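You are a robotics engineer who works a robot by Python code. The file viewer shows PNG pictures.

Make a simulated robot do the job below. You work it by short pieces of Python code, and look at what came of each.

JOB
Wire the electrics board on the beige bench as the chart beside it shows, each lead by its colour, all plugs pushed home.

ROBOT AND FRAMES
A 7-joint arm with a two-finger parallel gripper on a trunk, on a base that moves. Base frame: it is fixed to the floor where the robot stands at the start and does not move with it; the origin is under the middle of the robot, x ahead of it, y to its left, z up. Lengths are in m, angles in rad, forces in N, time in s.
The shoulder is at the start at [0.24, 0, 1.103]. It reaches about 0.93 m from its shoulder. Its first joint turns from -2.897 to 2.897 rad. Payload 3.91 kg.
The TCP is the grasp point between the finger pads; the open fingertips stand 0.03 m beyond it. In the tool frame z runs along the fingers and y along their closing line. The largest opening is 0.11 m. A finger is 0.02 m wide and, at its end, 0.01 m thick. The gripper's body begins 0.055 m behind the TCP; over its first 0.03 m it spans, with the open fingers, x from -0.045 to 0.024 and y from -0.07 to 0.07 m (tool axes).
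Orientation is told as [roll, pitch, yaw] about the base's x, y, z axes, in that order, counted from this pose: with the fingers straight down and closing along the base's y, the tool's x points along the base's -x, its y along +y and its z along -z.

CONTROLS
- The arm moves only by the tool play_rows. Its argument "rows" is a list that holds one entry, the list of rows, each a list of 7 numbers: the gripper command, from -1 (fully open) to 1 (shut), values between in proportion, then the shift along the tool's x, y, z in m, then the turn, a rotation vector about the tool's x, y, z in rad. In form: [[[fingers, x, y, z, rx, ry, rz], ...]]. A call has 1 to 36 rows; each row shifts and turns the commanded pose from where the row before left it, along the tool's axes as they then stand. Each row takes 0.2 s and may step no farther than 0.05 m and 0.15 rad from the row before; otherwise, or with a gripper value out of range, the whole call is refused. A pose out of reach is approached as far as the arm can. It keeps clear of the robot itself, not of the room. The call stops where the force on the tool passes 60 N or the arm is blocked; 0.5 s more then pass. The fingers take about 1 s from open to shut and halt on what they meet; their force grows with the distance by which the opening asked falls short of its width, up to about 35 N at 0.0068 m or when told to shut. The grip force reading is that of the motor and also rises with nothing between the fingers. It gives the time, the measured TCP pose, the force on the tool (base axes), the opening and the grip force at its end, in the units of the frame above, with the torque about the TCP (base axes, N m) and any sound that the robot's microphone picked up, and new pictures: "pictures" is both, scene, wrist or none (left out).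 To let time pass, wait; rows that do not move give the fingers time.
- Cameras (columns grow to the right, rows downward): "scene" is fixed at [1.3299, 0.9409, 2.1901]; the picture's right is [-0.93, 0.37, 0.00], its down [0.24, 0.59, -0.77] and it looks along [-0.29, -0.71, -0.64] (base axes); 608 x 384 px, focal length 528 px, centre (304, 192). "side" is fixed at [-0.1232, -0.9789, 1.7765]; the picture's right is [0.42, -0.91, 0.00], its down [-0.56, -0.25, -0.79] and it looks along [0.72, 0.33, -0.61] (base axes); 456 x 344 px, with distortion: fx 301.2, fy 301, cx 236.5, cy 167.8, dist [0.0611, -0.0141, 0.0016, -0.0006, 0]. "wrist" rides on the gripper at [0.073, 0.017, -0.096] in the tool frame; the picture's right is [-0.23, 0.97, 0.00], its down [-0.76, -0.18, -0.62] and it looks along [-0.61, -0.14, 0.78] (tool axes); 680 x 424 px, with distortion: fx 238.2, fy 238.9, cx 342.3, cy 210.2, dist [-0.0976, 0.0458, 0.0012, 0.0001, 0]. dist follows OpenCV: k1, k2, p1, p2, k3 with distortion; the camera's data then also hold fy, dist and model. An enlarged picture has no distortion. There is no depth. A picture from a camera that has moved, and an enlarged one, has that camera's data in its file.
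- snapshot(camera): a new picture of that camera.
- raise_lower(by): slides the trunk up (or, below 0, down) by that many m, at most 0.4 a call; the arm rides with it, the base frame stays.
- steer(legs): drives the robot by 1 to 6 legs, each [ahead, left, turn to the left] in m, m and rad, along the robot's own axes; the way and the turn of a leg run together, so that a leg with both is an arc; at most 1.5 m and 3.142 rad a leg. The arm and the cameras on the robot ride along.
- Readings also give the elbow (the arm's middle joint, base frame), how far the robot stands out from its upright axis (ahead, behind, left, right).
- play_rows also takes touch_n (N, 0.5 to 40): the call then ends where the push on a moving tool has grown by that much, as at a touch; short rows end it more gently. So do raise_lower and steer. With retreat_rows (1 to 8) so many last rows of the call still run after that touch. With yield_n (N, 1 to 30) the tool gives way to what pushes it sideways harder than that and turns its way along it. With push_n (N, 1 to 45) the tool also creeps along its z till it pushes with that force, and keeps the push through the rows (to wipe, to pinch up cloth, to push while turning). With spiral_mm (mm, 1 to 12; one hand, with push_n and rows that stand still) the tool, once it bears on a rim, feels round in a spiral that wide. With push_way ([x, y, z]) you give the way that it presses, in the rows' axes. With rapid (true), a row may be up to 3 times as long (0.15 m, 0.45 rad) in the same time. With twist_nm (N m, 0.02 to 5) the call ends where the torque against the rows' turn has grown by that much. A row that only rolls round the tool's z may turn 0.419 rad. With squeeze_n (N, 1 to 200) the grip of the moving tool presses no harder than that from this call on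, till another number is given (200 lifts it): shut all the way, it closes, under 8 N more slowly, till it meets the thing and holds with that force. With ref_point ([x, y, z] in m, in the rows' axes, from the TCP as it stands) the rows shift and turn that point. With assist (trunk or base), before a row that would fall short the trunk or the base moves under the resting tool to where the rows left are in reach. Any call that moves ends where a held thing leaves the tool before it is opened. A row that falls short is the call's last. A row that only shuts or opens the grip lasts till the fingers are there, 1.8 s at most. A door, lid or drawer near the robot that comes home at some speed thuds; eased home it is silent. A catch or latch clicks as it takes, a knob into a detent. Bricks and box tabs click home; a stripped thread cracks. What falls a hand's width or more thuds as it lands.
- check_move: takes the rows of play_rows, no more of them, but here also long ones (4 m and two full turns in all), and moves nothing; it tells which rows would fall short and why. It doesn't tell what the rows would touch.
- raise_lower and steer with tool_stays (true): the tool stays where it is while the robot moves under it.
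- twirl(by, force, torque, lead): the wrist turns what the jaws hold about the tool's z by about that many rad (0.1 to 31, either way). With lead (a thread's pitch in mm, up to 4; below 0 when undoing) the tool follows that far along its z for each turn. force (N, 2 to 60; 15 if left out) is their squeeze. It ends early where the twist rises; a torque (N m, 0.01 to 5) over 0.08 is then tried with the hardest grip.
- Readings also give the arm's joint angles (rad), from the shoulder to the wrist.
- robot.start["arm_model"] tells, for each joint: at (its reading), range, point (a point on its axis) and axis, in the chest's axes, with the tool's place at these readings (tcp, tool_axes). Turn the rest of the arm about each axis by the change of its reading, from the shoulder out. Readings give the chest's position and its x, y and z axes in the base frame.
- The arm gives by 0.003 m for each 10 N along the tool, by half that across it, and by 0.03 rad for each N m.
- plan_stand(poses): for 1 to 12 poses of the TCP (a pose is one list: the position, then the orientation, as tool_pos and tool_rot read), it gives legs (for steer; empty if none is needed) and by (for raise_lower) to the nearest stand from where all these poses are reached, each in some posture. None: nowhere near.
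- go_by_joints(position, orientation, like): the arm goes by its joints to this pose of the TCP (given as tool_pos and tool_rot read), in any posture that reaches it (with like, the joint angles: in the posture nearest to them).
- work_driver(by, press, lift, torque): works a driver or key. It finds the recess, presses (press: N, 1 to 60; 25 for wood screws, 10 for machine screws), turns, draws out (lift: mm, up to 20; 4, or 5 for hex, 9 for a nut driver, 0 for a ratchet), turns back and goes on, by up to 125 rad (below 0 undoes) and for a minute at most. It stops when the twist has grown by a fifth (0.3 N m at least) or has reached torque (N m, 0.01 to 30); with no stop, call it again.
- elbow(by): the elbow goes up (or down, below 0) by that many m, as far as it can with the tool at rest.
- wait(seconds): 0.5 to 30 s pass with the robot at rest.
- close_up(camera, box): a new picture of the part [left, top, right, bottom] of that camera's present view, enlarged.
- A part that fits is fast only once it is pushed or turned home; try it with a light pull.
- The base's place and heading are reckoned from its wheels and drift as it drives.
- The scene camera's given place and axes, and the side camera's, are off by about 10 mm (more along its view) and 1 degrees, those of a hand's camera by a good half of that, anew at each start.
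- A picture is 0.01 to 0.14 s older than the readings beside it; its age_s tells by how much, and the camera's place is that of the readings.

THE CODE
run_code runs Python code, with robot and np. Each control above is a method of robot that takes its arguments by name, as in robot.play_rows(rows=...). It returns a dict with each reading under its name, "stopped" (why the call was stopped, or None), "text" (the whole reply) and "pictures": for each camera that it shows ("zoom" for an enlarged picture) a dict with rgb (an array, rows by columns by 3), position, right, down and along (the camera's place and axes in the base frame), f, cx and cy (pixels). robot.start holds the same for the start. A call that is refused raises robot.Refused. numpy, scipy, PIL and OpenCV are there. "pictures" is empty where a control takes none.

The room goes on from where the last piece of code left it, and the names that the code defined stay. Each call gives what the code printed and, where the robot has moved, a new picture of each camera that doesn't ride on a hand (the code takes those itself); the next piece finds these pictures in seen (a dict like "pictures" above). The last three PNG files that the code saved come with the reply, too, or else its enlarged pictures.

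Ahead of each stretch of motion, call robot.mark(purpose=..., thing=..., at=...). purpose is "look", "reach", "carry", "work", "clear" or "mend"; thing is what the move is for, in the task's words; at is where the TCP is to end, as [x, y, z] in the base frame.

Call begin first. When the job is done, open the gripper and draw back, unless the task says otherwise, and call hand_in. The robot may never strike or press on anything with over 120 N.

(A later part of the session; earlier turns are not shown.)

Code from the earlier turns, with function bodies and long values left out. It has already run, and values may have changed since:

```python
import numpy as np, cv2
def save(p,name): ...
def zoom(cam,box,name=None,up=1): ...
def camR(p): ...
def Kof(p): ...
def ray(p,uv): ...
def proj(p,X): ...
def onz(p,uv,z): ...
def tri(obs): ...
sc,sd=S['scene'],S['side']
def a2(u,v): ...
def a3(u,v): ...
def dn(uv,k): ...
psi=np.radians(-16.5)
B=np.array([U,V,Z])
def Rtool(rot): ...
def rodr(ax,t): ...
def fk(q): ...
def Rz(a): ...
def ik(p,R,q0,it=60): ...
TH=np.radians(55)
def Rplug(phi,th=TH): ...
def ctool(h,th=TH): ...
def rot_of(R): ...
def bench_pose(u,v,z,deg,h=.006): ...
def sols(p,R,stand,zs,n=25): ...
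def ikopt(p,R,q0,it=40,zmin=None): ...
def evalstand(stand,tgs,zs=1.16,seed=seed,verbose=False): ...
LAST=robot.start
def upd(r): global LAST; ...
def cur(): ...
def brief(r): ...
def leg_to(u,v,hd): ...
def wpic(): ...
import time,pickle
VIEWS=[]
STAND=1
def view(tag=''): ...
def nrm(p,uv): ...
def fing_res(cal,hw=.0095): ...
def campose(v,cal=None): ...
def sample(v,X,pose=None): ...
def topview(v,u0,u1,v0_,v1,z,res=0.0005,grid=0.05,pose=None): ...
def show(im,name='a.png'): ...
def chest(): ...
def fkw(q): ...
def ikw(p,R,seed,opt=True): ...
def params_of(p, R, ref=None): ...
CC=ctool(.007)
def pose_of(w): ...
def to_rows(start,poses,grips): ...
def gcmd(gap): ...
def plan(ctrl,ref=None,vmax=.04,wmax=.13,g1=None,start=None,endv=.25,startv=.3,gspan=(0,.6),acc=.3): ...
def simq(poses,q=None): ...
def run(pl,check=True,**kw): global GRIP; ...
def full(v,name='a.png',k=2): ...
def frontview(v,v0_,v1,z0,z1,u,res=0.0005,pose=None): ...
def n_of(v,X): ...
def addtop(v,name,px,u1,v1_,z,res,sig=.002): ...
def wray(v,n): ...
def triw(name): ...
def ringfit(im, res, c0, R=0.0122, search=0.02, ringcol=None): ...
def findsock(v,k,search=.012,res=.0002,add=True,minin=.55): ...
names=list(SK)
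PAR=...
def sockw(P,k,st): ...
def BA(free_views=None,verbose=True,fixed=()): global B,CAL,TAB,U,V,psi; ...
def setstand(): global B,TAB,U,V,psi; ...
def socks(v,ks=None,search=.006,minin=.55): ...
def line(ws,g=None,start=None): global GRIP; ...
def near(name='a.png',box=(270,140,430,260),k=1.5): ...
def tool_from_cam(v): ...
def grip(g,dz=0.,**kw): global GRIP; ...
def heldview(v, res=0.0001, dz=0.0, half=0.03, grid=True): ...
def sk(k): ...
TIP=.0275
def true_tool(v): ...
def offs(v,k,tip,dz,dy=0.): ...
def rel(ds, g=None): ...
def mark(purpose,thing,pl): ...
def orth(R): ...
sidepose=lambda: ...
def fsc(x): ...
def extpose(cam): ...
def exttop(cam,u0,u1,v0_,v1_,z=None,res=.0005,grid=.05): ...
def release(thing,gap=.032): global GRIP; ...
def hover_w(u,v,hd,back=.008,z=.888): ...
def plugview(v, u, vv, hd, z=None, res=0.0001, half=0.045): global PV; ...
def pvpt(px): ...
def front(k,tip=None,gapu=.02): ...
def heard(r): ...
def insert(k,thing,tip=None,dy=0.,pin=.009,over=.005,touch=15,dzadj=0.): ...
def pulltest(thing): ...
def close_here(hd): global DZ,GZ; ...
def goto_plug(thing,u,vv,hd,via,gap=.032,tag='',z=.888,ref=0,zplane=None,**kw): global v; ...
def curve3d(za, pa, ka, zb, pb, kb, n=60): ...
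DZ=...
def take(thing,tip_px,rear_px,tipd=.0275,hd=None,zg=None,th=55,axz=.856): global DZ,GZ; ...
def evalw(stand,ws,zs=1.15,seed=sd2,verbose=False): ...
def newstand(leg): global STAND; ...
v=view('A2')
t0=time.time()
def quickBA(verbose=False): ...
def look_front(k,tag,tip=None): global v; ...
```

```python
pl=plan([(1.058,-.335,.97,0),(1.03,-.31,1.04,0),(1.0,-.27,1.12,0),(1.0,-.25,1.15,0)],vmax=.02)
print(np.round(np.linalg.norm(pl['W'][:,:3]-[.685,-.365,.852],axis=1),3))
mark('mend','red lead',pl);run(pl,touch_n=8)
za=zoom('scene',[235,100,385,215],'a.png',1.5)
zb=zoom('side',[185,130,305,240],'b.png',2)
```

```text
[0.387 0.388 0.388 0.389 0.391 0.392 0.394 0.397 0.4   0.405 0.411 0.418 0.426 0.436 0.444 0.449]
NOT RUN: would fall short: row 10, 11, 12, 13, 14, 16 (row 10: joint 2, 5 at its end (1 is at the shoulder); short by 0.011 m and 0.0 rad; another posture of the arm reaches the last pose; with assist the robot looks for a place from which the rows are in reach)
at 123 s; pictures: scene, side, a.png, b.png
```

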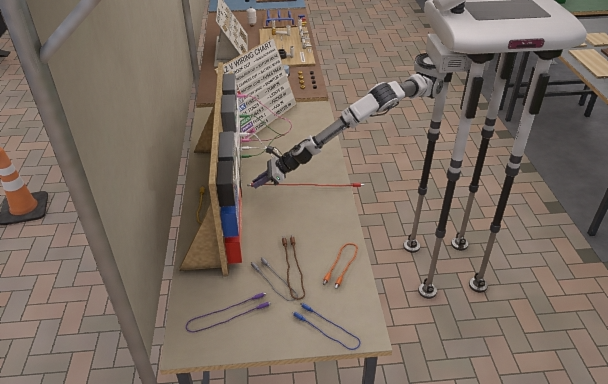

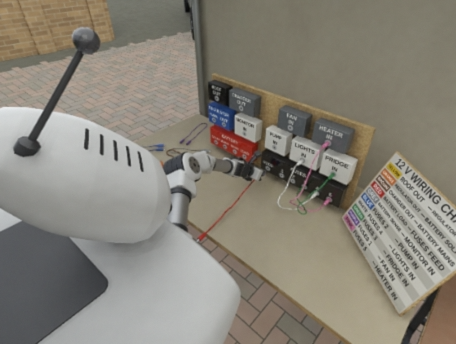

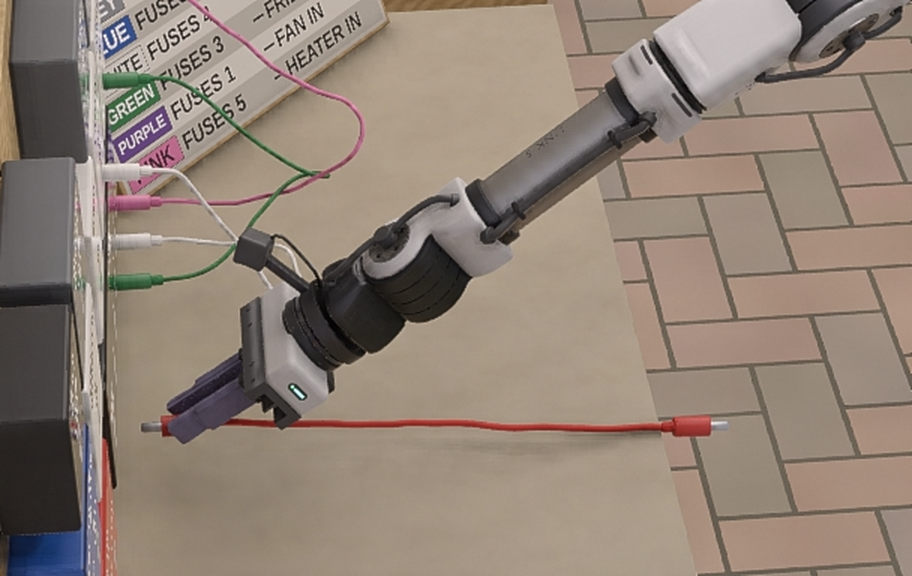

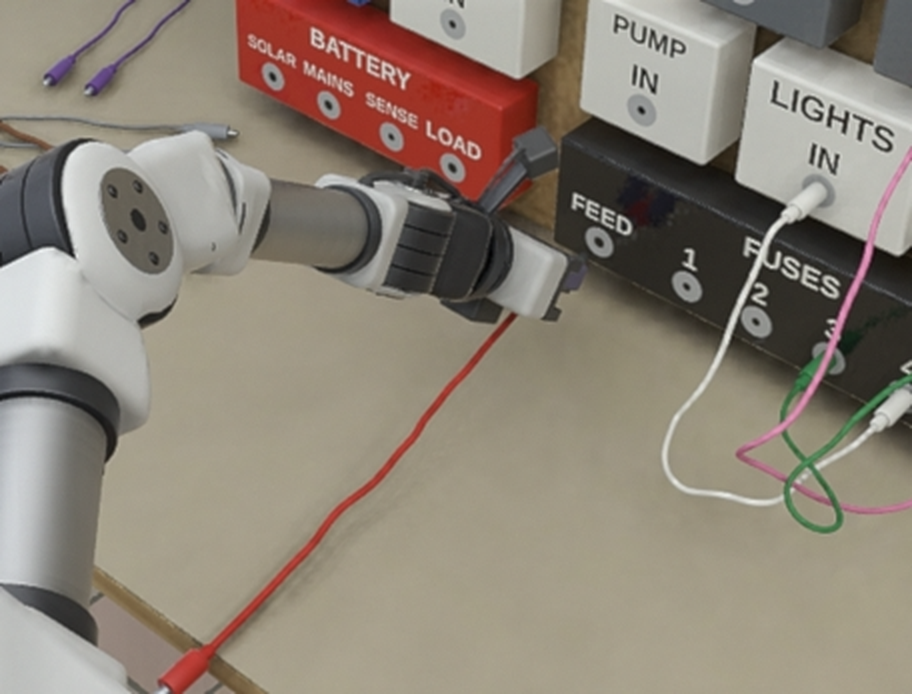

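```python
cands={'a':[(1.058,-.335,.97,0,50),(1.03,-.31,1.04,0,48),(1.0,-.27,1.12,0,48),(1.0,-.25,1.15,0,50)],
'b':[(1.058,-.338,.97,0),(1.03,-.335,1.04,0),(1.0,-.31,1.12,0),(1.0,-.27,1.15,0)],
'c':[(1.058,-.335,.97,8),(1.03,-.31,1.04,15),(1.0,-.27,1.12,15),(1.0,-.25,1.15,15)],
'd':[(1.058,-.335,.97,5,47),(1.03,-.31,1.04,10,47),(1.0,-.27,1.12,10,50),(1.0,-.25,1.15,10,55)]}
for k,c in cands.items():
    pl=plan(c,vmax=.02);print(k,robot.check_move(rows=[pl['rows']])['text'][:200]);print(np.round(simq(pl['poses']),2)[::5])
```

```text
a would fall short: row 6, 10, 11, 12, 13, 14 (row 6: joint 3, 5 at its end (1 is at the shoulder); short by 0.019 m and 0.035 rad; another posture of the arm reaches the last pose; with assist the robo
[[-0.8   1.92  2.57  1.16  2.32 -0.12 -1.55  0.  ]
 [-0.85  2.1   2.57  1.22  2.86 -0.25 -2.16  0.01]
 [-0.91  2.16  2.57  1.11  2.86 -0.48 -2.17  0.03]
 [-0.94  2.16  2.57  0.91  2.86 -0.68 -2.19  0.03]]
b would fall short: row 9, 10, 11, 12, 13, 15 (row 9: joint 2, 5 at its end (1 is at the shoulder); short by 0.016 m and 0.0 rad; another posture of the arm reaches the last pose; with assist the robot 
[[-0.82  1.91  2.54  1.17  2.29 -0.1  -1.49  0.  ]
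 [-0.86  2.12  2.57  1.3   2.39 -0.15 -1.7   0.  ]
 [-1.06  2.16  2.34  1.33  2.86 -0.24 -2.06  0.03]
 [-1.03  2.16  2.42  1.06  2.86 -0.52 -2.11  0.04]]
c every row is in reach
[[-0.82  1.91  2.53  1.17  2.28 -0.08 -1.49  0.  ]
 [-0.83  2.13  2.57  1.34  1.94  0.04 -1.37  0.  ]
 [-1.09  2.16  2.21  1.38  1.39  0.27 -0.67  0.  ]
 [-1.2   2.13  1.99  1.29  1.2   0.45 -0.35  0.  ]]
d would fall short: row 3, 4, 6, 10, 11, 12, 14 (row 3: joint 3, 5 at its end (1 is at the shoulder); short by 0.009 m and 0.035 rad; another posture of the arm reaches the last pose; with assist the ro
[[-0.8   1.92  2.57  1.16  2.38 -0.11 -1.62  0.  ]
 [-0.86  2.12  2.57  1.3   2.86 -0.14 -2.24  0.03]
 [-0.91  2.16  2.57  1.17  2.86 -0.31 -2.27  0.05]
 [-0.93  2.16  2.57  0.98  2.86 -0.47 -2.28  0.05]]
at 123 s; pictures: scene, side
```

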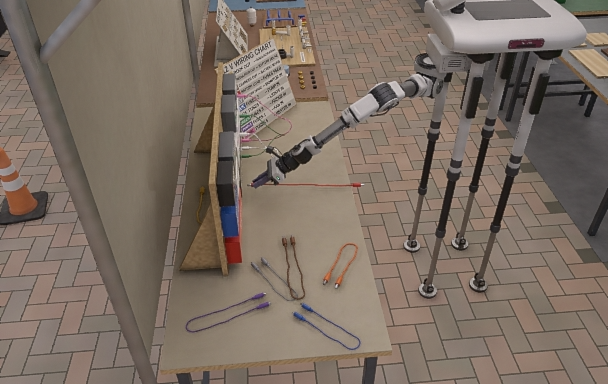

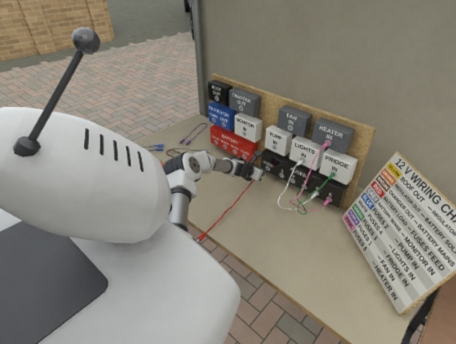

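```python
pl=plan(cands['c'],vmax=.02)
mark('mend','red lead',pl);run(pl,touch_n=8)
za=zoom('scene',[235,100,385,215],'a.png',1.5)
zb=zoom('side',[185,130,305,240],'b.png',2)
```

```text
stopped: None | t 133.7 tcp [ 0.87   -0.5244  1.1668] bench [ 0.9831 -0.2556  1.1668] rot [-0.004  0.97   3.107] F [ 0.6605 -0.1172 -0.3   ] T [ 0.   -0.03  0.  ] gap 0.0155 gf 35.5
   q [-1.27  1.97  1.74  1.3   1.5   0.6  -0.44] elbow [ 0.4587 -0.3367  1.2868] chest z 1.1516
   >> joints allow a turn about the tool's z of: [3.316, -2.618]
   err mm [-1.1 -1.4 -1.6] rad [ 0.0048 -0.0092 -0.005 ] params [ 0.9991 -0.2514  1.1486 14.714  55.5772]
at 135 s; pictures: scene, side, a.png, b.png
```

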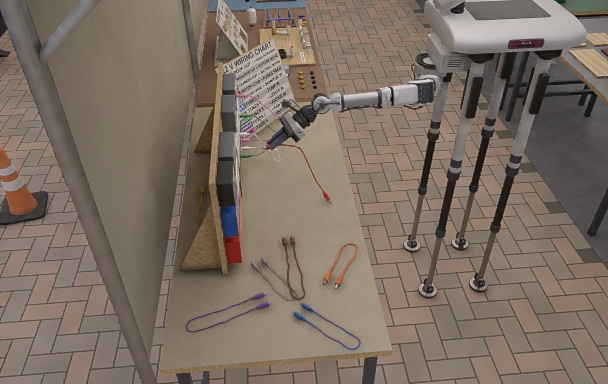

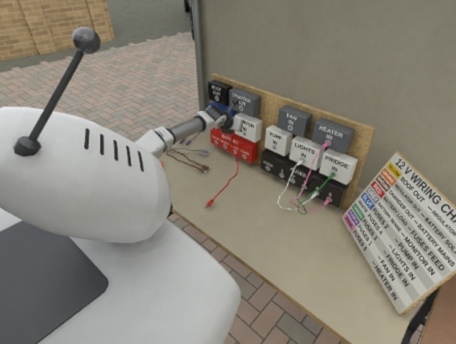

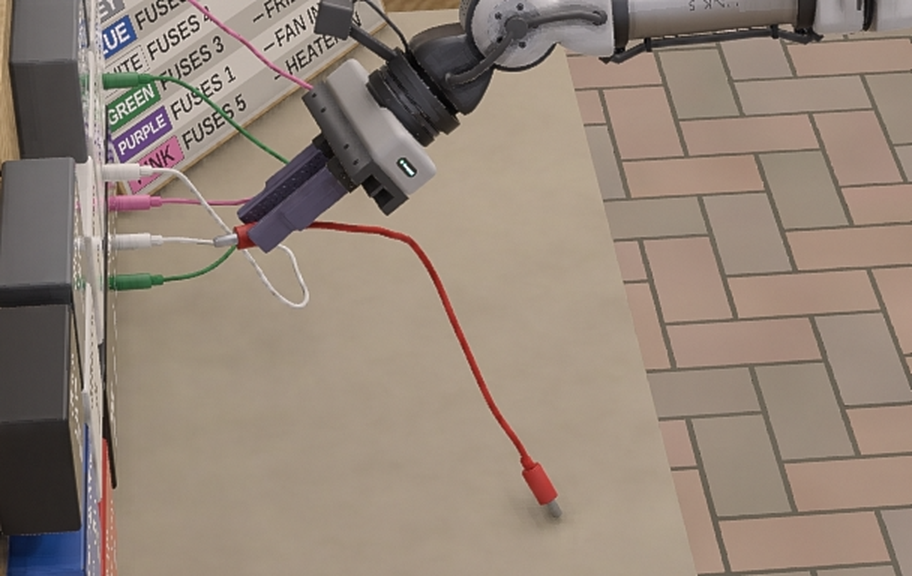

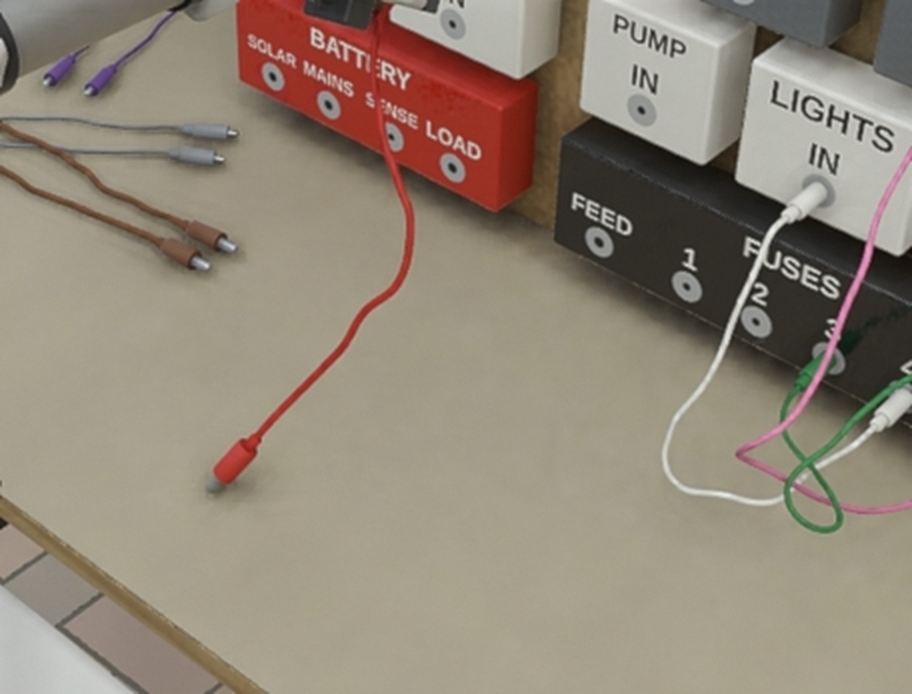

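```python
cr=curve3d(za,[(312,225),(380,231),(412,242),(435,280),(460,345),(490,405),(525,460),(545,497),(556,514)],1.5,zb,[(376,30),(378,100),(390,160),(408,215),(403,280),(365,312),(342,350),(258,438),(224,475),(212,489)],2)
print(np.round(cr[::9],3),cr[-1])
```

```text
[[ 0.96  -0.264  1.139  0.012]
 [ 0.942 -0.274  1.133  0.   ]
 [ 0.924 -0.291  1.118  0.   ]
 [ 0.911 -0.309  1.102  0.   ]
 [ 0.9   -0.326  1.085  0.001]
 [ 0.891 -0.345  1.069  0.   ]
 [ 0.881 -0.354  1.048  0.   ]
 [ 0.87  -0.356  1.024  0.001]
 [ 0.862 -0.343  1.005  0.   ]
 [ 0.855 -0.334  0.984  0.   ]
 [ 0.846 -0.325  0.962  0.001]
 [ 0.836 -0.315  0.942  0.001]
 [ 0.825 -0.304  0.923  0.001]
 [ 0.812 -0.294  0.903  0.001]
 [ 0.8   -0.284  0.883  0.   ]
 [ 0.789 -0.274  0.863  0.001]] [ 0.7822 -0.2691  0.8517  0.0006]
at 135 s; pictures: none, as the robot has not moved
```

```python
f=front('FEED',tip=.0365)
pl=plan([(1.06,-.26,1.16,8),(1.065,-.33,1.08,3),(1.062,-.35,.98,0),(1.06,f[1],.93,0),f],vmax=.03)
print(np.round(simq(pl['poses']),2)[::2])
print(robot.check_move(rows=[pl['rows']])['text'])
```

```text
[[-1.23  1.94  1.72  1.25  1.47  0.62 -0.37  0.  ]
 [-1.12  1.86  1.68  1.09  1.4   0.65 -0.17  0.  ]
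 [-1.1   1.81  1.72  1.14  1.44  0.59 -0.18  0.  ]
 [-1.1   1.77  1.78  1.22  1.51  0.5  -0.25  0.  ]
 [-1.09  1.71  1.84  1.24  1.58  0.42 -0.28  0.  ]
 [-1.08  1.63  1.88  1.21  1.62  0.35 -0.27  0.  ]
 [-1.05  1.58  1.89  1.16  1.62  0.33 -0.22  0.  ]]
every row is in reach
at 135 s; pictures: scene, side
```

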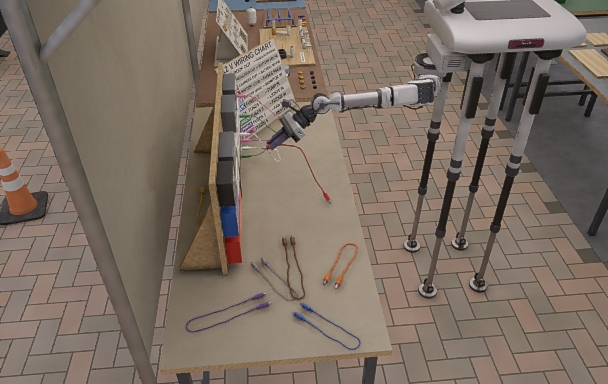

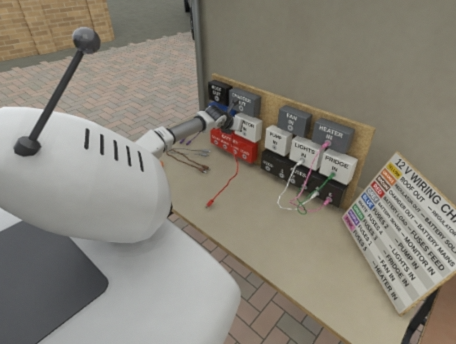

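```python
mark('carry','red lead',pl);run(pl,check=False);look_front('FEED','FEED front 2',tip=.0365)
a=exttop('scene',.66,1.14,-.62,.0,res=.0008);show(a,'b.png')
```

```text
stopped: None | t 137.7 tcp [ 0.9108 -0.6247  0.9297] bench [ 1.0508 -0.3402  0.9297] rot [0.003 0.96  2.863] F [-0.4048 -0.7458  0.    ] T [ 0.01 -0.02  0.01] gap 0.0155 gf 34.9
   q [-1.05  1.58  1.89  1.16  1.66  0.34 -0.27] elbow [ 0.537  -0.3486  1.144 ] chest z 1.1516
   >> joints allow a turn about the tool's z of: [3.142, -2.967]
   err mm [ 0.6 -1.5  1.3] rad [-0.0017 -0.0001  0.0071] params [ 1.0671 -0.3401  0.9113  0.404  55.0041]
cam params [ 1.0671 -0.3386  0.9111  0.4823 54.9307]
MAINS d mm [ 4.5 -1.2] r 0.0128 q 1.0 | SENSE d mm [ 3.5 -1.1] r 0.0128 q 1.0 | LOAD d mm [ 2.8 -1.1] r 0.0128 q 1.0 | FEED d mm [ 1.4 -0.7] r 0.0127 q 1.0 | F1 d mm [ 0.8 -0.6] r 0.0127 q 1.0 | F2 d mm [ 0.4 -0.5] r 0.0127 q 1.0 | F3 d mm [ 0.1 -0.4] r 0.0127 q 0.46 | 
socket - tip (u,v,z) mm [18.6  0.7 -0.8] axis [ 1.      0.007  -0.0017]
at 138 s; pictures: scene, side, a.png, b.png
```

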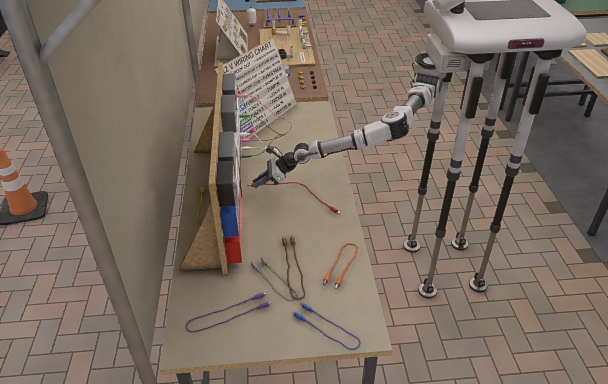

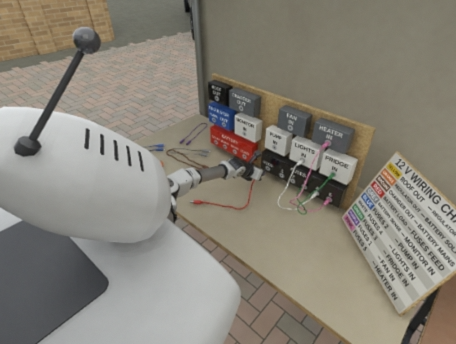

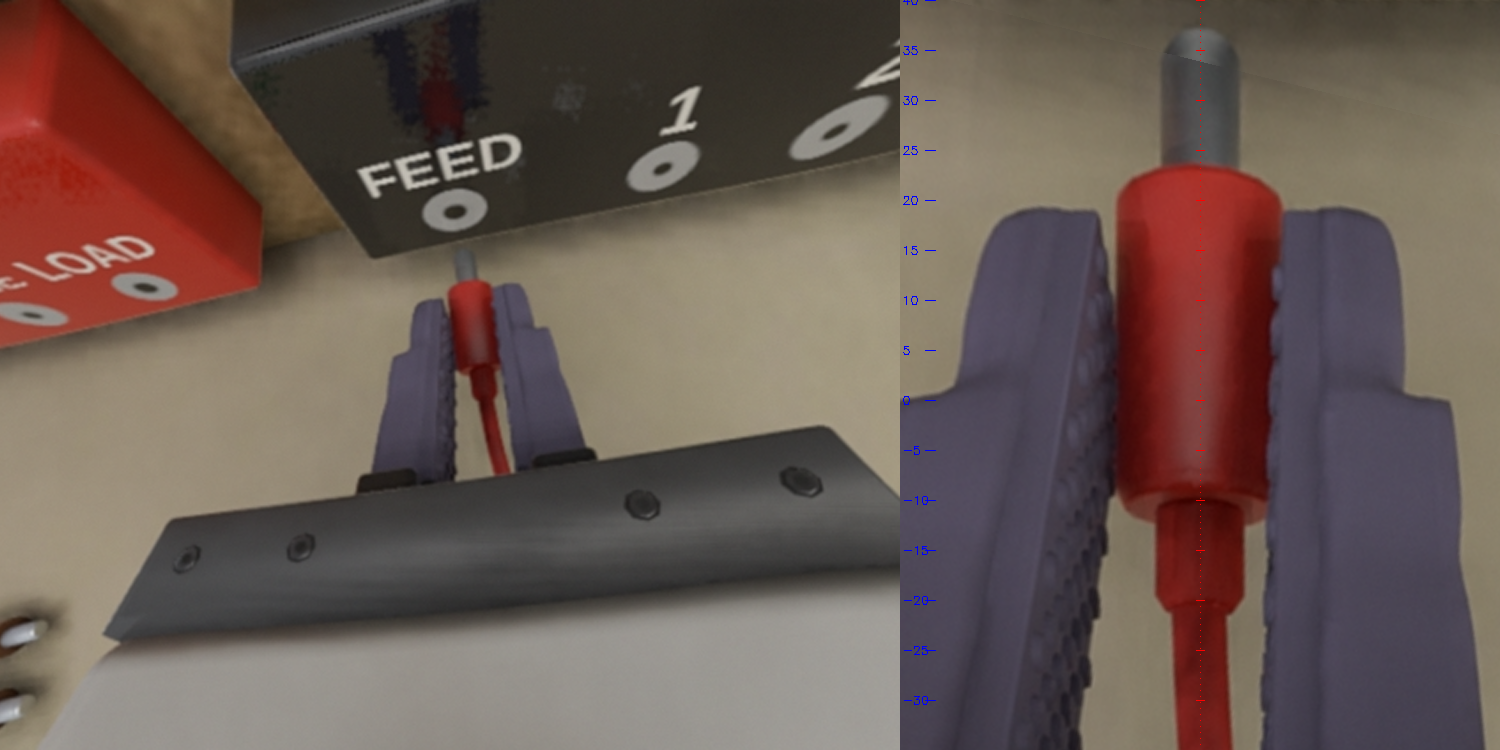

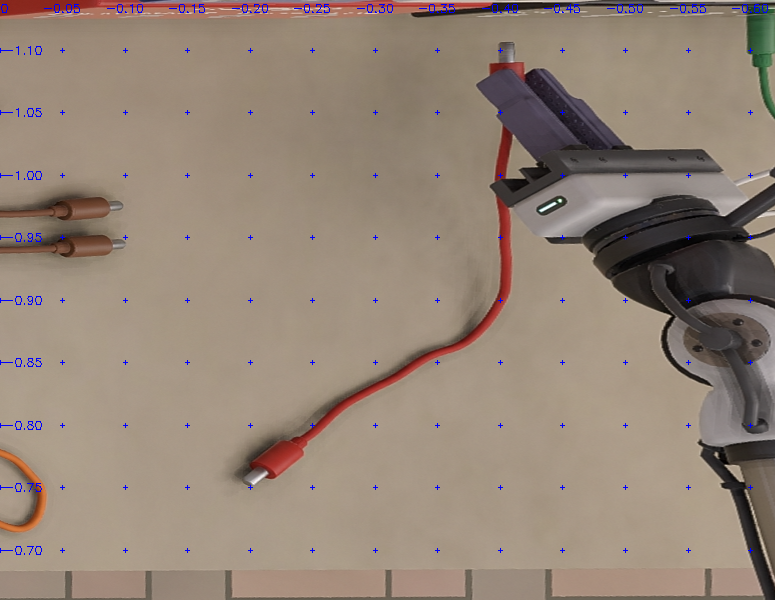

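```python
def scenecheck(tip,rad,name='a.png'):
    p,R=true_tool(v);a=R@np.array([np.cos(TH),0,np.sin(TH)]);up=R@np.array([np.sin(TH),0,-np.cos(TH)]);c=p+R@CC+up*DZ;g=LAST['finger_gap']/2
    t,Rs=extpose('scene');cc=(c-t)@Rs;uv=cc[:2]/cc[2]*sc['f']+[304,192]
    z=zoom('scene',[int(uv[0]-25),int(uv[1]-16),int(uv[0]+25),int(uv[1]+16)]);k=3
    im=cv2.resize(z['rgb'],None,fx=k,fy=k,interpolation=cv2.INTER_CUBIC)
    def px(X): q=(X-t)@Rs;return tuple(((q[:2]/q[2]*z['f']+[z['cx'],z['cy']]+.5)*k*4).astype(int))
    cv2.line(im,px(c+a*tip),px(c-a*.03),(0,255,0),1,cv2.LINE_AA,2)
    for sy in (-1,1):
        pts=[p+R@np.array(x) for x in [(.01,sy*g,0.),(.01,sy*g,.03),(-.01,sy*g,.03),(-.01,sy*g,0.)]]
        for i in range(3): cv2.line(im,px(pts[i]),px(pts[i+1]),(0,255,255),1,cv2.LINE_AA,2)
    H,W=im.shape[:2];show(im[H//2-300:H//2+300,W//2-450:W//2+450],name);print('px per mm',z['f']*k/cc[2]/1000)
scenecheck(.0365,.008)
```

```text
px per mm 9.128749387003833
at 138 s; pictures: a.png
```

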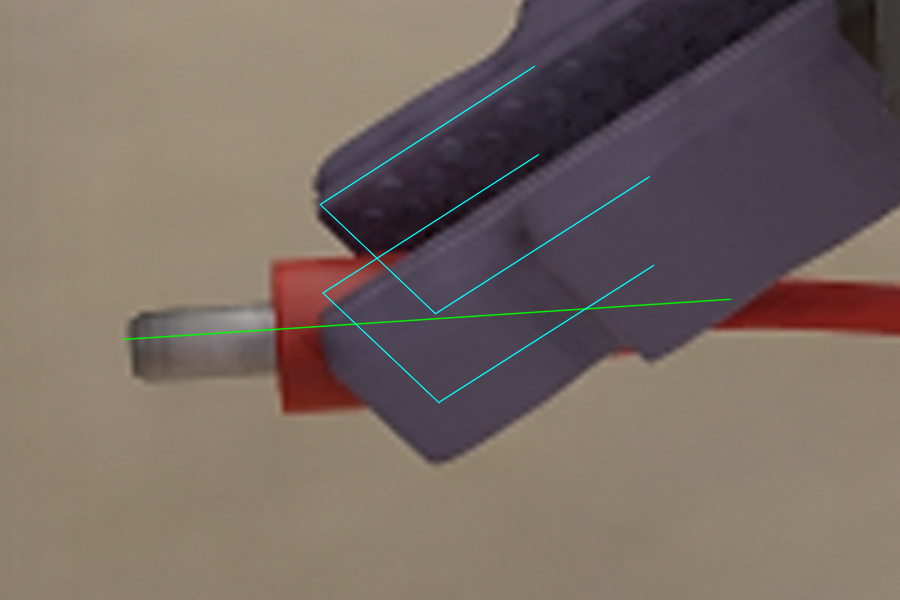

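```python
ok=insert('FEED','red lead',tip=.036,pin=.016,touch=20,dzadj=-.0004);print(ok)
near('a.png',k=1)
a=exttop('scene',.66,1.14,-.62,.0,res=.0008);show(a,'b.png')
```

```text
socket - tip (u,v,z) mm [19.1  0.7 -0.8] axis [ 1.      0.007  -0.0017]
stopped: None | t 141.0 tcp [ 0.9465 -0.6329  0.9287] bench [ 1.0871 -0.3387  0.9287] rot [0.011 0.952 2.862] F [-9.8536 -4.0591  0.9   ] T [-0.03  0.17 -0.14] gap 0.0155 gf 34.9
   q [-0.93  1.5   1.78  0.93  1.48  0.41  0.02] elbow [ 0.567  -0.3766  1.12  ] chest z 1.1517
   >> joints allow a turn about the tool's z of: [2.967, -4.189]
   >> heard: snap
   err mm [-3.5  1.5  0.2] rad [-0.0047  0.008  -0.0075] params 
depth mm 17.5 of 16.0 ['heard: snap']
pull: F [ 2.4013 -0.9275 -0.1   ] moved mm -0.2 [] None
True
at 142 s; pictures: scene, side, a.png, b.png
```

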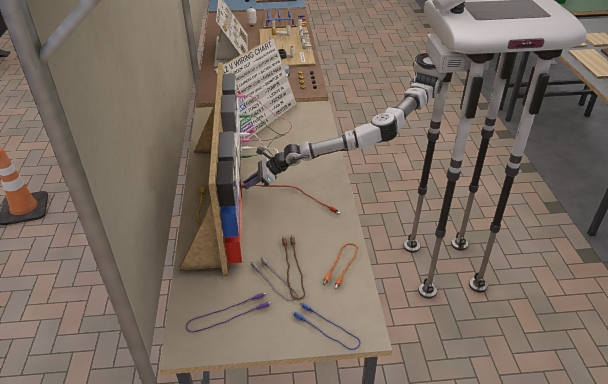

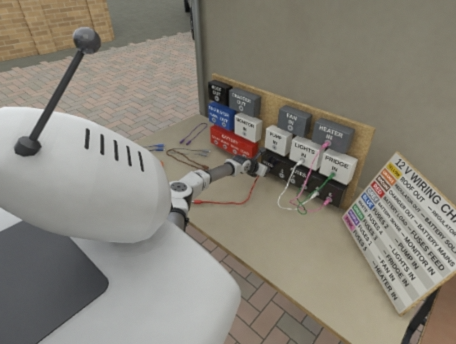

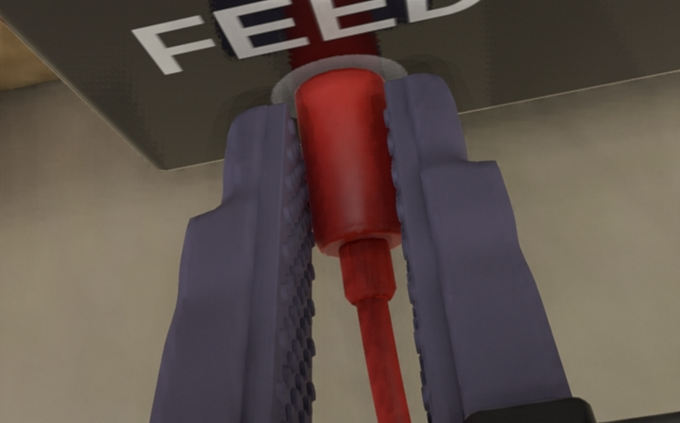

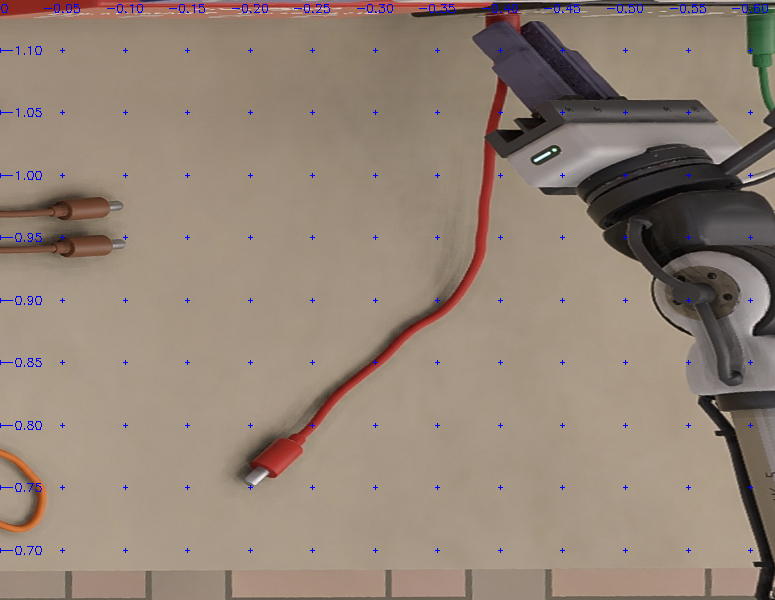

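```python
print(evalw((.09,-.6455,0),[(.776,-.223,.858,h) for h in (128,120,113)],verbose=True))
release('red lead',.036)
w=params_of(*cur(),ref=0)
goto_plug('red lead',.777,-.224,116,[(w[0]-.06,w[1],w[2]+.04,3),(.93,-.30,.98,45),(.81,-.25,.96,100)],gap=.036,tag='red2 hover',z=.892,zplane=TAB+.008)
```

```text
(0.776, -0.223, 0.858, 128) 0.24 [-0.93  1.66  2.2   1.14  1.85  1.77 -2.43] [ 0.57 -0.37  1.16]
(0.776, -0.223, 0.858, 120) 0.27 [-0.99  1.68  2.17  1.28  1.95  1.73 -2.41] [ 0.55 -0.36  1.17]
(0.776, -0.223, 0.858, 113) 0.31 [-1.04  1.69  2.15  1.4   2.04  1.7  -2.38] [ 0.54 -0.35  1.17]
[0.24, 0.27, 0.31]
released: gap 0.0364 F [ 0.4403 -0.0784  0.6   ] []
19 rows; sim end [-1.11  1.52  1.84  1.37  2.29  1.95 -2.25  0.  ]
stopped: None | t 147.0 tcp [ 0.6848 -0.4615  0.9108] bench [ 0.7875 -0.2485  0.9108] rot [-0.003  0.962 -1.397] F [0.0501 0.5362 0.7   ] T [ 0.   -0.02  0.  ] gap 0.0364 gf 0.1
   q [-1.05  1.66  2.03  1.38  2.07  1.83 -2.36] elbow [ 0.5349 -0.3469  1.1716] chest z 1.1544
   >> joints allow a turn about the tool's z of: [5.411, -0.698]
   err mm [-0.1 -2.7  0.4] rad [0.0011 0.0025 0.0098] params [  0.7802  -0.2339   0.8924 116.5628  55.1187]
at 147 s; pictures: scene, side, a.png
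```

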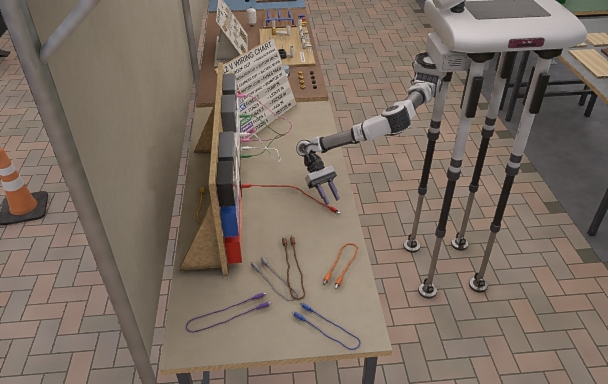

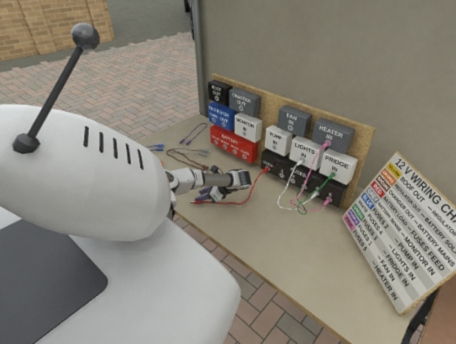

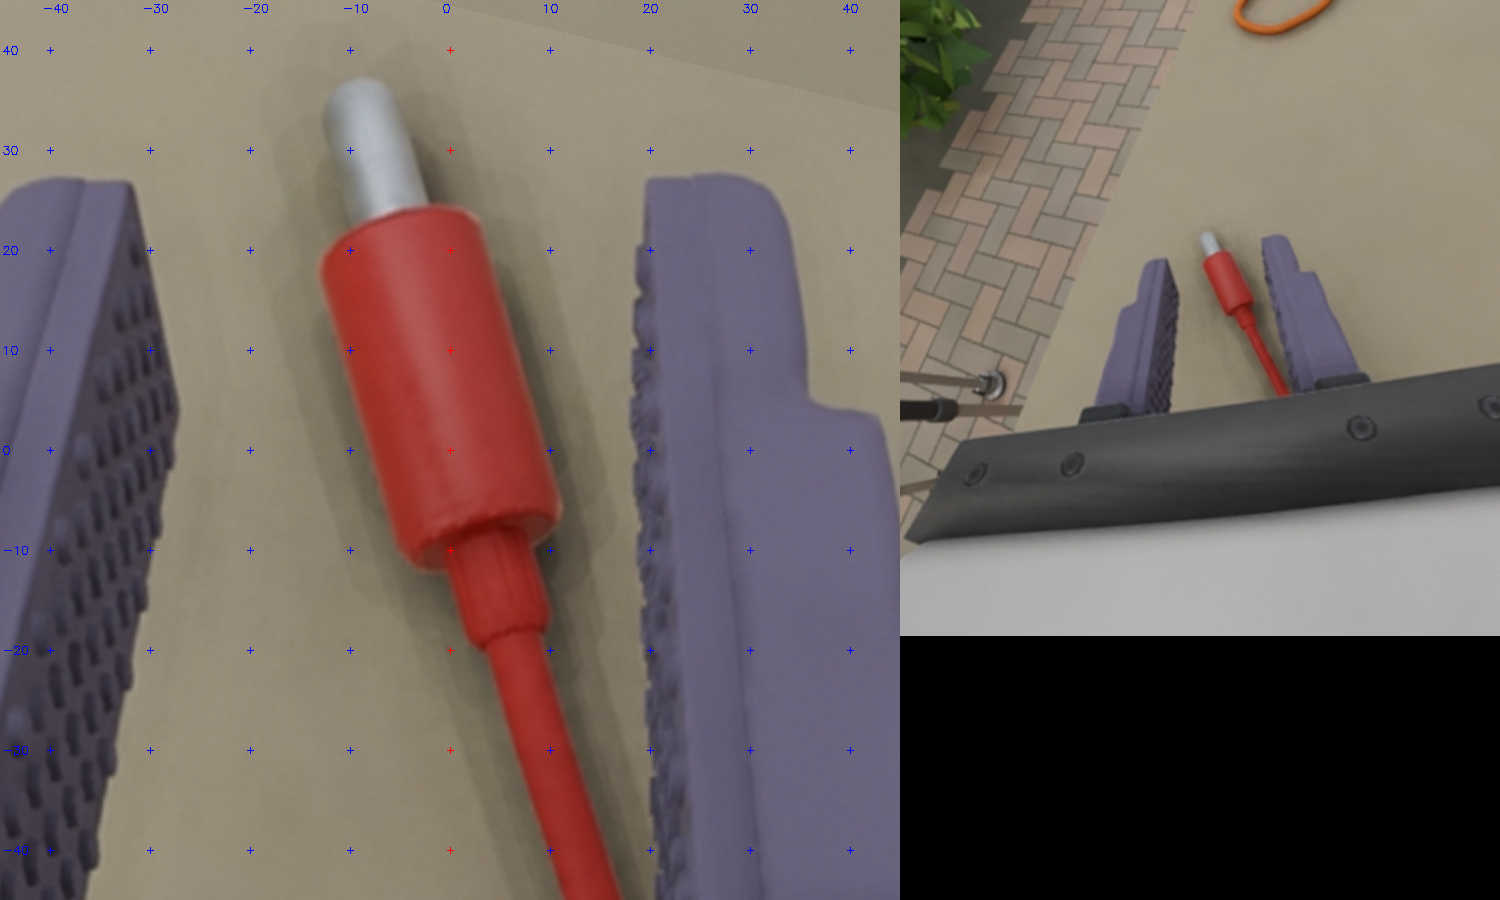

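```python
def ins(k): s=sk(k);return (s[0]-.017,s[1],s[2],0)
TL={'g2':(1.045,.025,.858,-55),'g1':(1.08,.045,.858,30),'b1':(.975,-.07,.858,-88),'o1':(.84,.115,.858,58),'o2':(.95,.2,.858,80)}
for k in ['LOAD','SENSE','MONITOR','MAINS','CHARGER','SOLAR','REGOUT']: TL[k]=ins(k)
def evalm(stand,ws,zs=1.15):
    a=evalw(stand,ws,zs,seed=np.array([-1.0,1.4,1.6,1.6,2.2,1.0,-1.0]));b=evalw(stand,ws,zs,seed=np.array([-1.2,1.3,1.6,1.6,1.1,.9,.8]));c=evalw(stand,ws,zs)
    return np.max([a,b,c],axis=0)
print(list(TL))
for stand in [(.15,-.3,0),(.2,-.3,0),(.15,-.2,0),(.2,-.2,0),(.15,-.1,0)]: print(stand,evalm(stand,list(TL.values())))
```

```text
['g2', 'g1', 'b1', 'o1', 'o2', 'LOAD', 'SENSE', 'MONITOR', 'MAINS', 'CHARGER', 'SOLAR', 'REGOUT']
(0.15, -0.3, 0) [-0.02  0.29 -0.01  0.17  0.47  0.38  0.5   0.62  0.68  0.64  0.69  0.68]
(0.2, -0.3, 0) [0.59 0.2  0.45 0.1  0.42 0.3  0.42 0.59 0.6  0.66 0.68 0.67]
(0.15, -0.2, 0) [0.73 0.26 0.62 0.21 0.48 0.29 0.33 0.52 0.44 0.6  0.59 0.66]
(0.2, -0.2, 0) [0.72 0.18 0.7  0.14 0.44 0.22 0.26 0.49 0.36 0.61 0.5  0.64]
(0.15, -0.1, 0) [0.71 0.28 0.7  0.32 0.42 0.3  0.29 0.48 0.31 0.56 0.38 0.54]
at 147 s; pictures: none, as the robot has not moved
```

```python
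if take('red lead',(356,86),(512,637),tipd=.0345,hd=124,axz=.8573):
    w=params_of(*cur(),ref=120);s=sk('LOAD')
    pl=plan([(w[0]+.01,w[1]+.005,.91,112),(.87,-.19,.95,55),(.95,s[1],.935,5),(1.0,s[1],.925,0)],vmax=.035)
    print(np.round(simq(pl['poses']),2)[::4])
    mark('carry','red lead',pl);r=run(pl)
    if r is not None:
        r=upd(robot.steer(legs=[leg_to(.15,-.2,0)],tool_stays=True));brief(r)
        PAR['st%d'%(STAND+1)]=PAR['st%d'%STAND].copy();STAND+=1;setstand()
        x,y,h=r['robot x, y, heading'];print('stand',STAND,(B@np.array([x,y,0]))[:2],h-psi)
        v=view('B');full(v,k=1.5);socks(v,search=.02)
```

```text
plug [ 0.7756 -0.2211] 131.8
stopped: None | t 149.2 tcp [ 0.6869 -0.4483  0.8758] bench [ 0.7858 -0.2352  0.8758] rot [-0.002  0.961 -1.27 ] F [-0.3727  0.2027  0.6   ] T [-0.02 -0.04 -0.02] gap 0.0364 gf 0.2
   q [-1.    1.58  2.05  1.2   2.05  1.83 -2.38] elbow [ 0.5512 -0.3572  1.1376] chest z 1.1544
   >> joints allow a turn about the tool's z of: [5.411, -0.698]
   err mm [ 1.1 -0.6 -0.6] rad [ 0.0002  0.0015 -0.0036] params [  0.7767  -0.2217   0.8574 123.7923  55.0613]
gap 0.0154 grip z 0.8574 0.8575 0.8566 DZ -0.0001
[[-1.01  1.61  2.05  1.25  2.06  1.82 -2.36  0.  ]
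 [-1.14  1.76  2.05  1.53  2.21  1.57 -2.15  0.  ]
 [-1.27  1.84  2.06  1.67  2.4   1.15 -1.9   0.  ]
 [-1.36  1.85  2.09  1.6   2.47  0.61 -1.59  0.  ]
 [-1.07  1.95  2.56  1.22  2.2  -0.21 -1.35  0.  ]]
stopped: None | t 154.5 tcp [ 0.8876 -0.4649  0.9441] bench [ 0.983  -0.1943  0.9441] rot [-0.004  0.958  2.852] F [-0.667   0.8456  0.1   ] T [0.01 0.02 0.02] gap 0.0151 gf 34.5
   q [-1.    1.85  2.58  0.98  2.51 -0.39 -1.61] elbow [ 0.5339 -0.3546  1.2223] chest z 1.1518
   >> joints allow a turn about the tool's z of: [4.712, -1.396]
   err mm [-0.7 -0.1  0.7] rad [0.0023 0.0019 0.001 ] params [ 0.9992 -0.1942  0.9257  0.0591 54.8896]
stopped: None | t 164.1 tcp [ 0.8905 -0.4575  0.9435] bench [ 0.9836 -0.1864  0.9435] rot [-0.005  0.959  2.847] F [ 0.2159 -1.0832 -0.2   ] T [-0.01 -0.02  0.02] gap 0.0151 gf 35.2
   q [-0.95  1.78  1.95  2.04  2.66  0.91 -1.67] elbow [0.6183 0.0766 1.213 ] chest z 1.1492
stand 3 [ 0.1505 -0.1911] 0.002351502831136165
SOLAR d mm [ 8.7 -2.6] r 0.0129 q 1.0 | MAINS d mm [ 7.6 -2.4] r 0.0128 q 1.0 | SENSE d mm [ 6.5 -2.2] r 0.0128 q 1.0 | LOAD d mm [ 5.8 -2. ] r 0.0128 q 1.0 | FEED d mm [ 5.  -1.5] r 0.0127 q 0.67 |
at 164 s; pictures: scene, side, a.png
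```

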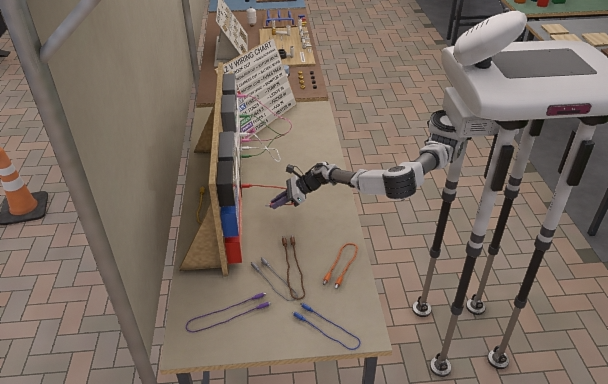

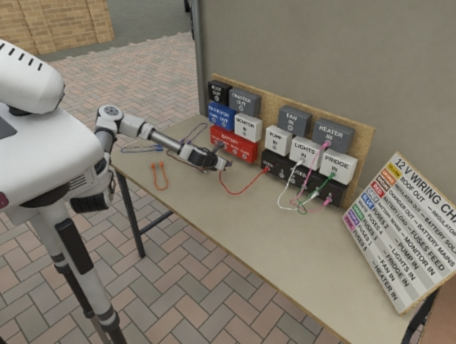

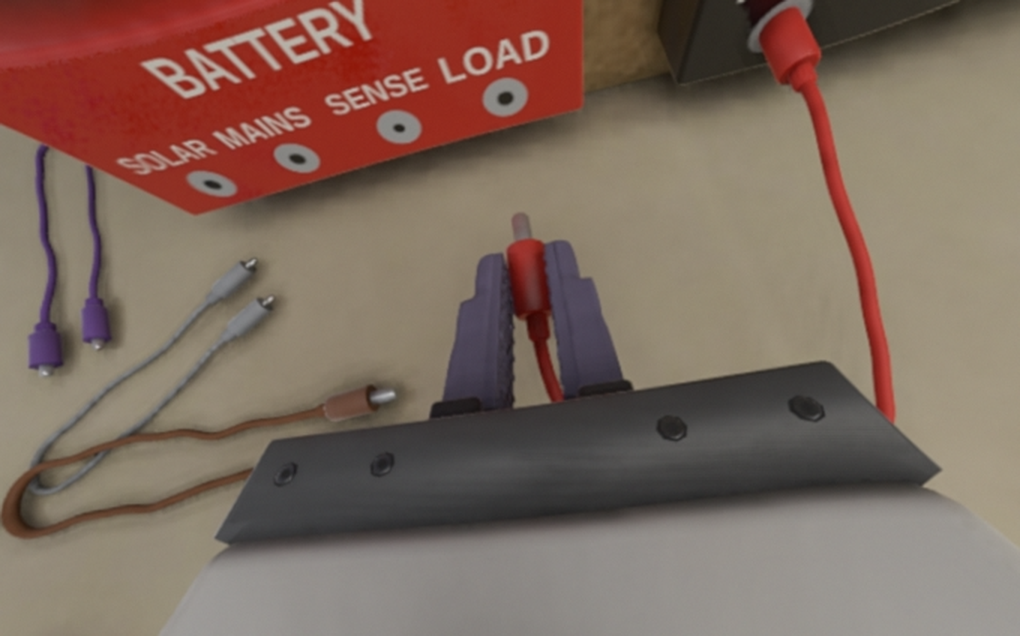

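```python
quickBA();print(PAR['st%d'%STAND])
f=front('LOAD',tip=.035)
pl=plan([(1.035,f[1],f[2],0),f],vmax=.025)
mark('carry','red lead',pl);run(pl);look_front('LOAD','LOAD front',tip=.035)
```

```text
[-0.2838  1.1199  0.0019]
stopped: None | t 165.5 tcp [ 0.954  -0.4781  0.9267] bench [ 1.0497 -0.1919  0.9267] rot [-0.005  0.957  2.859] F [-0.576 -0.168  0.7  ] T [0.02 0.02 0.01] gap 0.0151 gf 34.9
   q [-0.82  1.73  1.98  1.79  2.61  0.82 -1.6 ] elbow [0.6556 0.0468 1.1898] chest z 1.1474
   >> joints allow a turn about the tool's z of: [5.411, -2.443]
   err mm [ 1.1  0.6 -0.3] rad [0.0029 0.0029 0.0053] params [ 1.0659 -0.1917  0.9083  0.3032 54.8325]
cam params [ 1.0657 -0.1918  0.9085  0.2766 54.7445]
SOLAR d mm [-0.7  1. ] r 0.0126 q 1.0 | MAINS d mm [-0.3  1. ] r 0.0126 q 1.0 | SENSE d mm [0.1 1.1] r 0.0126 q 1.0 | LOAD d mm [0.6 1.2] r 0.0126 q 1.0 | FEED d mm [2.  1.3] r 0.0125 q 0.76 | 
socket - tip (u,v,z) mm [20.  -0.2  0.4] axis [ 1.      0.0038 -0.0056]
at 166 s; pictures: scene, side, a.png
```

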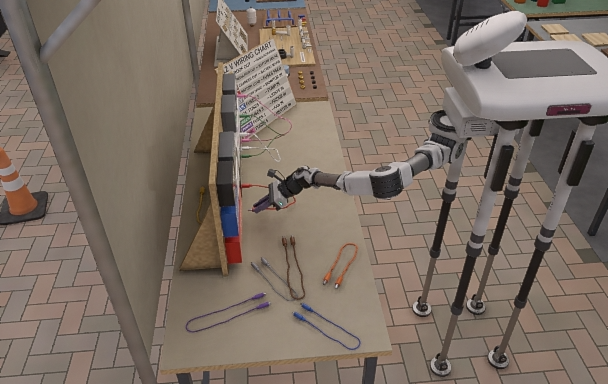

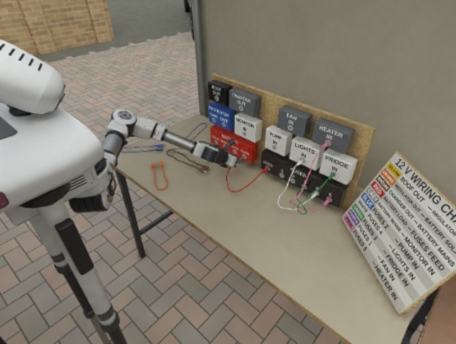

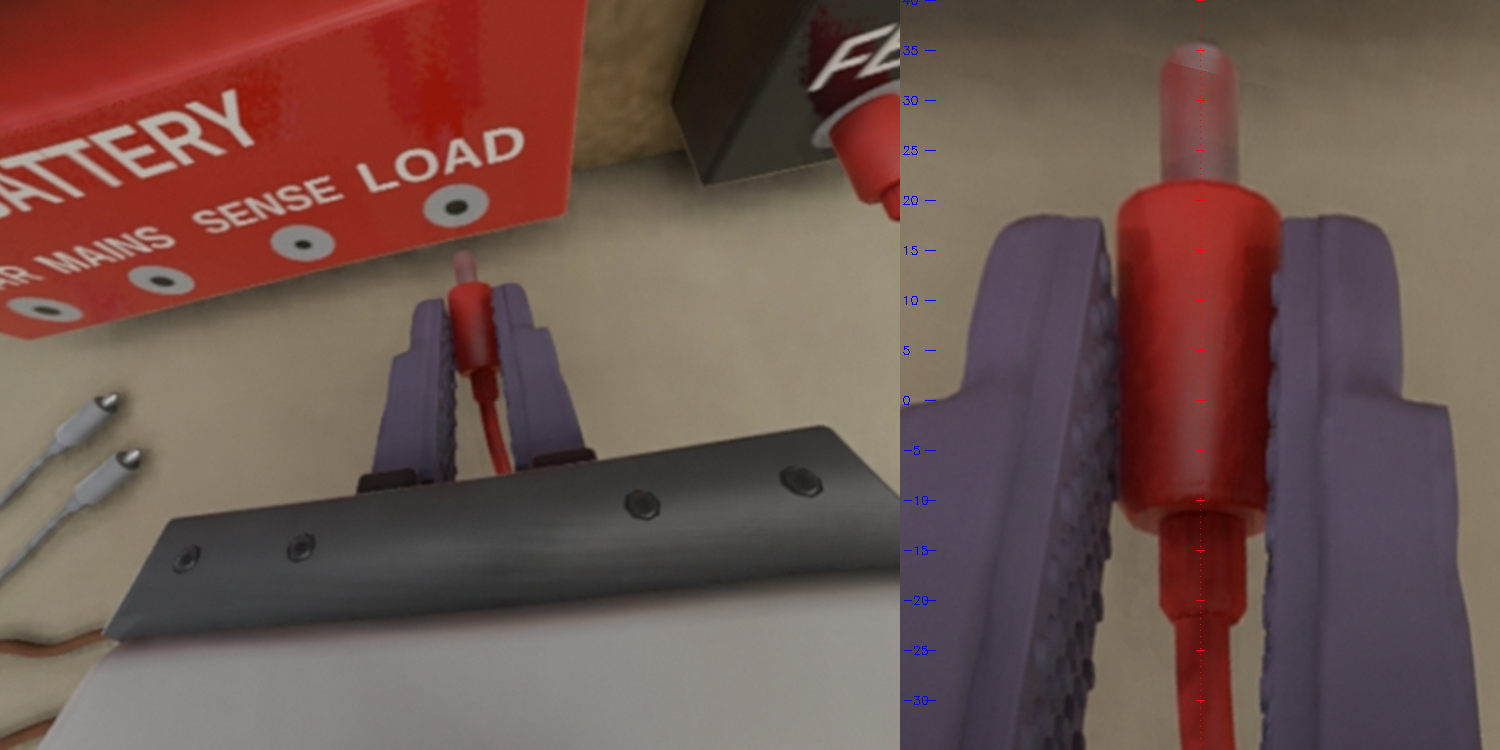

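```python
ok=insert('LOAD','red lead',tip=.035,pin=.016,touch=20,dy=-.0002);print(ok)
near('a.png',k=1)
a=exttop('scene',.68,1.18,-.3,.42,res=.0006);show(a,'b.png')
```

```text
socket - tip (u,v,z) mm [20.  -0.4  0.4] axis [ 1.      0.0038 -0.0056]
stopped: None | t 168.8 tcp [ 0.9899 -0.4886  0.927 ] bench [ 1.087  -0.1925  0.927 ] rot [-0.003  0.945  2.859] F [-11.8716   0.7112  -2.2   ] T [0.14 0.24 0.05] gap 0.0151 gf 35.1
   q [-0.75  1.72  1.98  1.64  2.53  0.74 -1.52] elbow [0.6728 0.0284 1.1904] chest z 1.1492
   >> joints allow a turn about the tool's z of: [5.236, -2.443]
   >> heard: snap
   err mm [-3.6  0.3 -0.1] rad [-0.0012  0.012  -0.0016] params 
depth mm 17.4 of 16.0 ['heard: snap']
pull: F [ 3.9221  0.7664 -2.67  ] moved mm -0.2 [] None
True
at 170 s; pictures: scene, side, a.png, b.png
```

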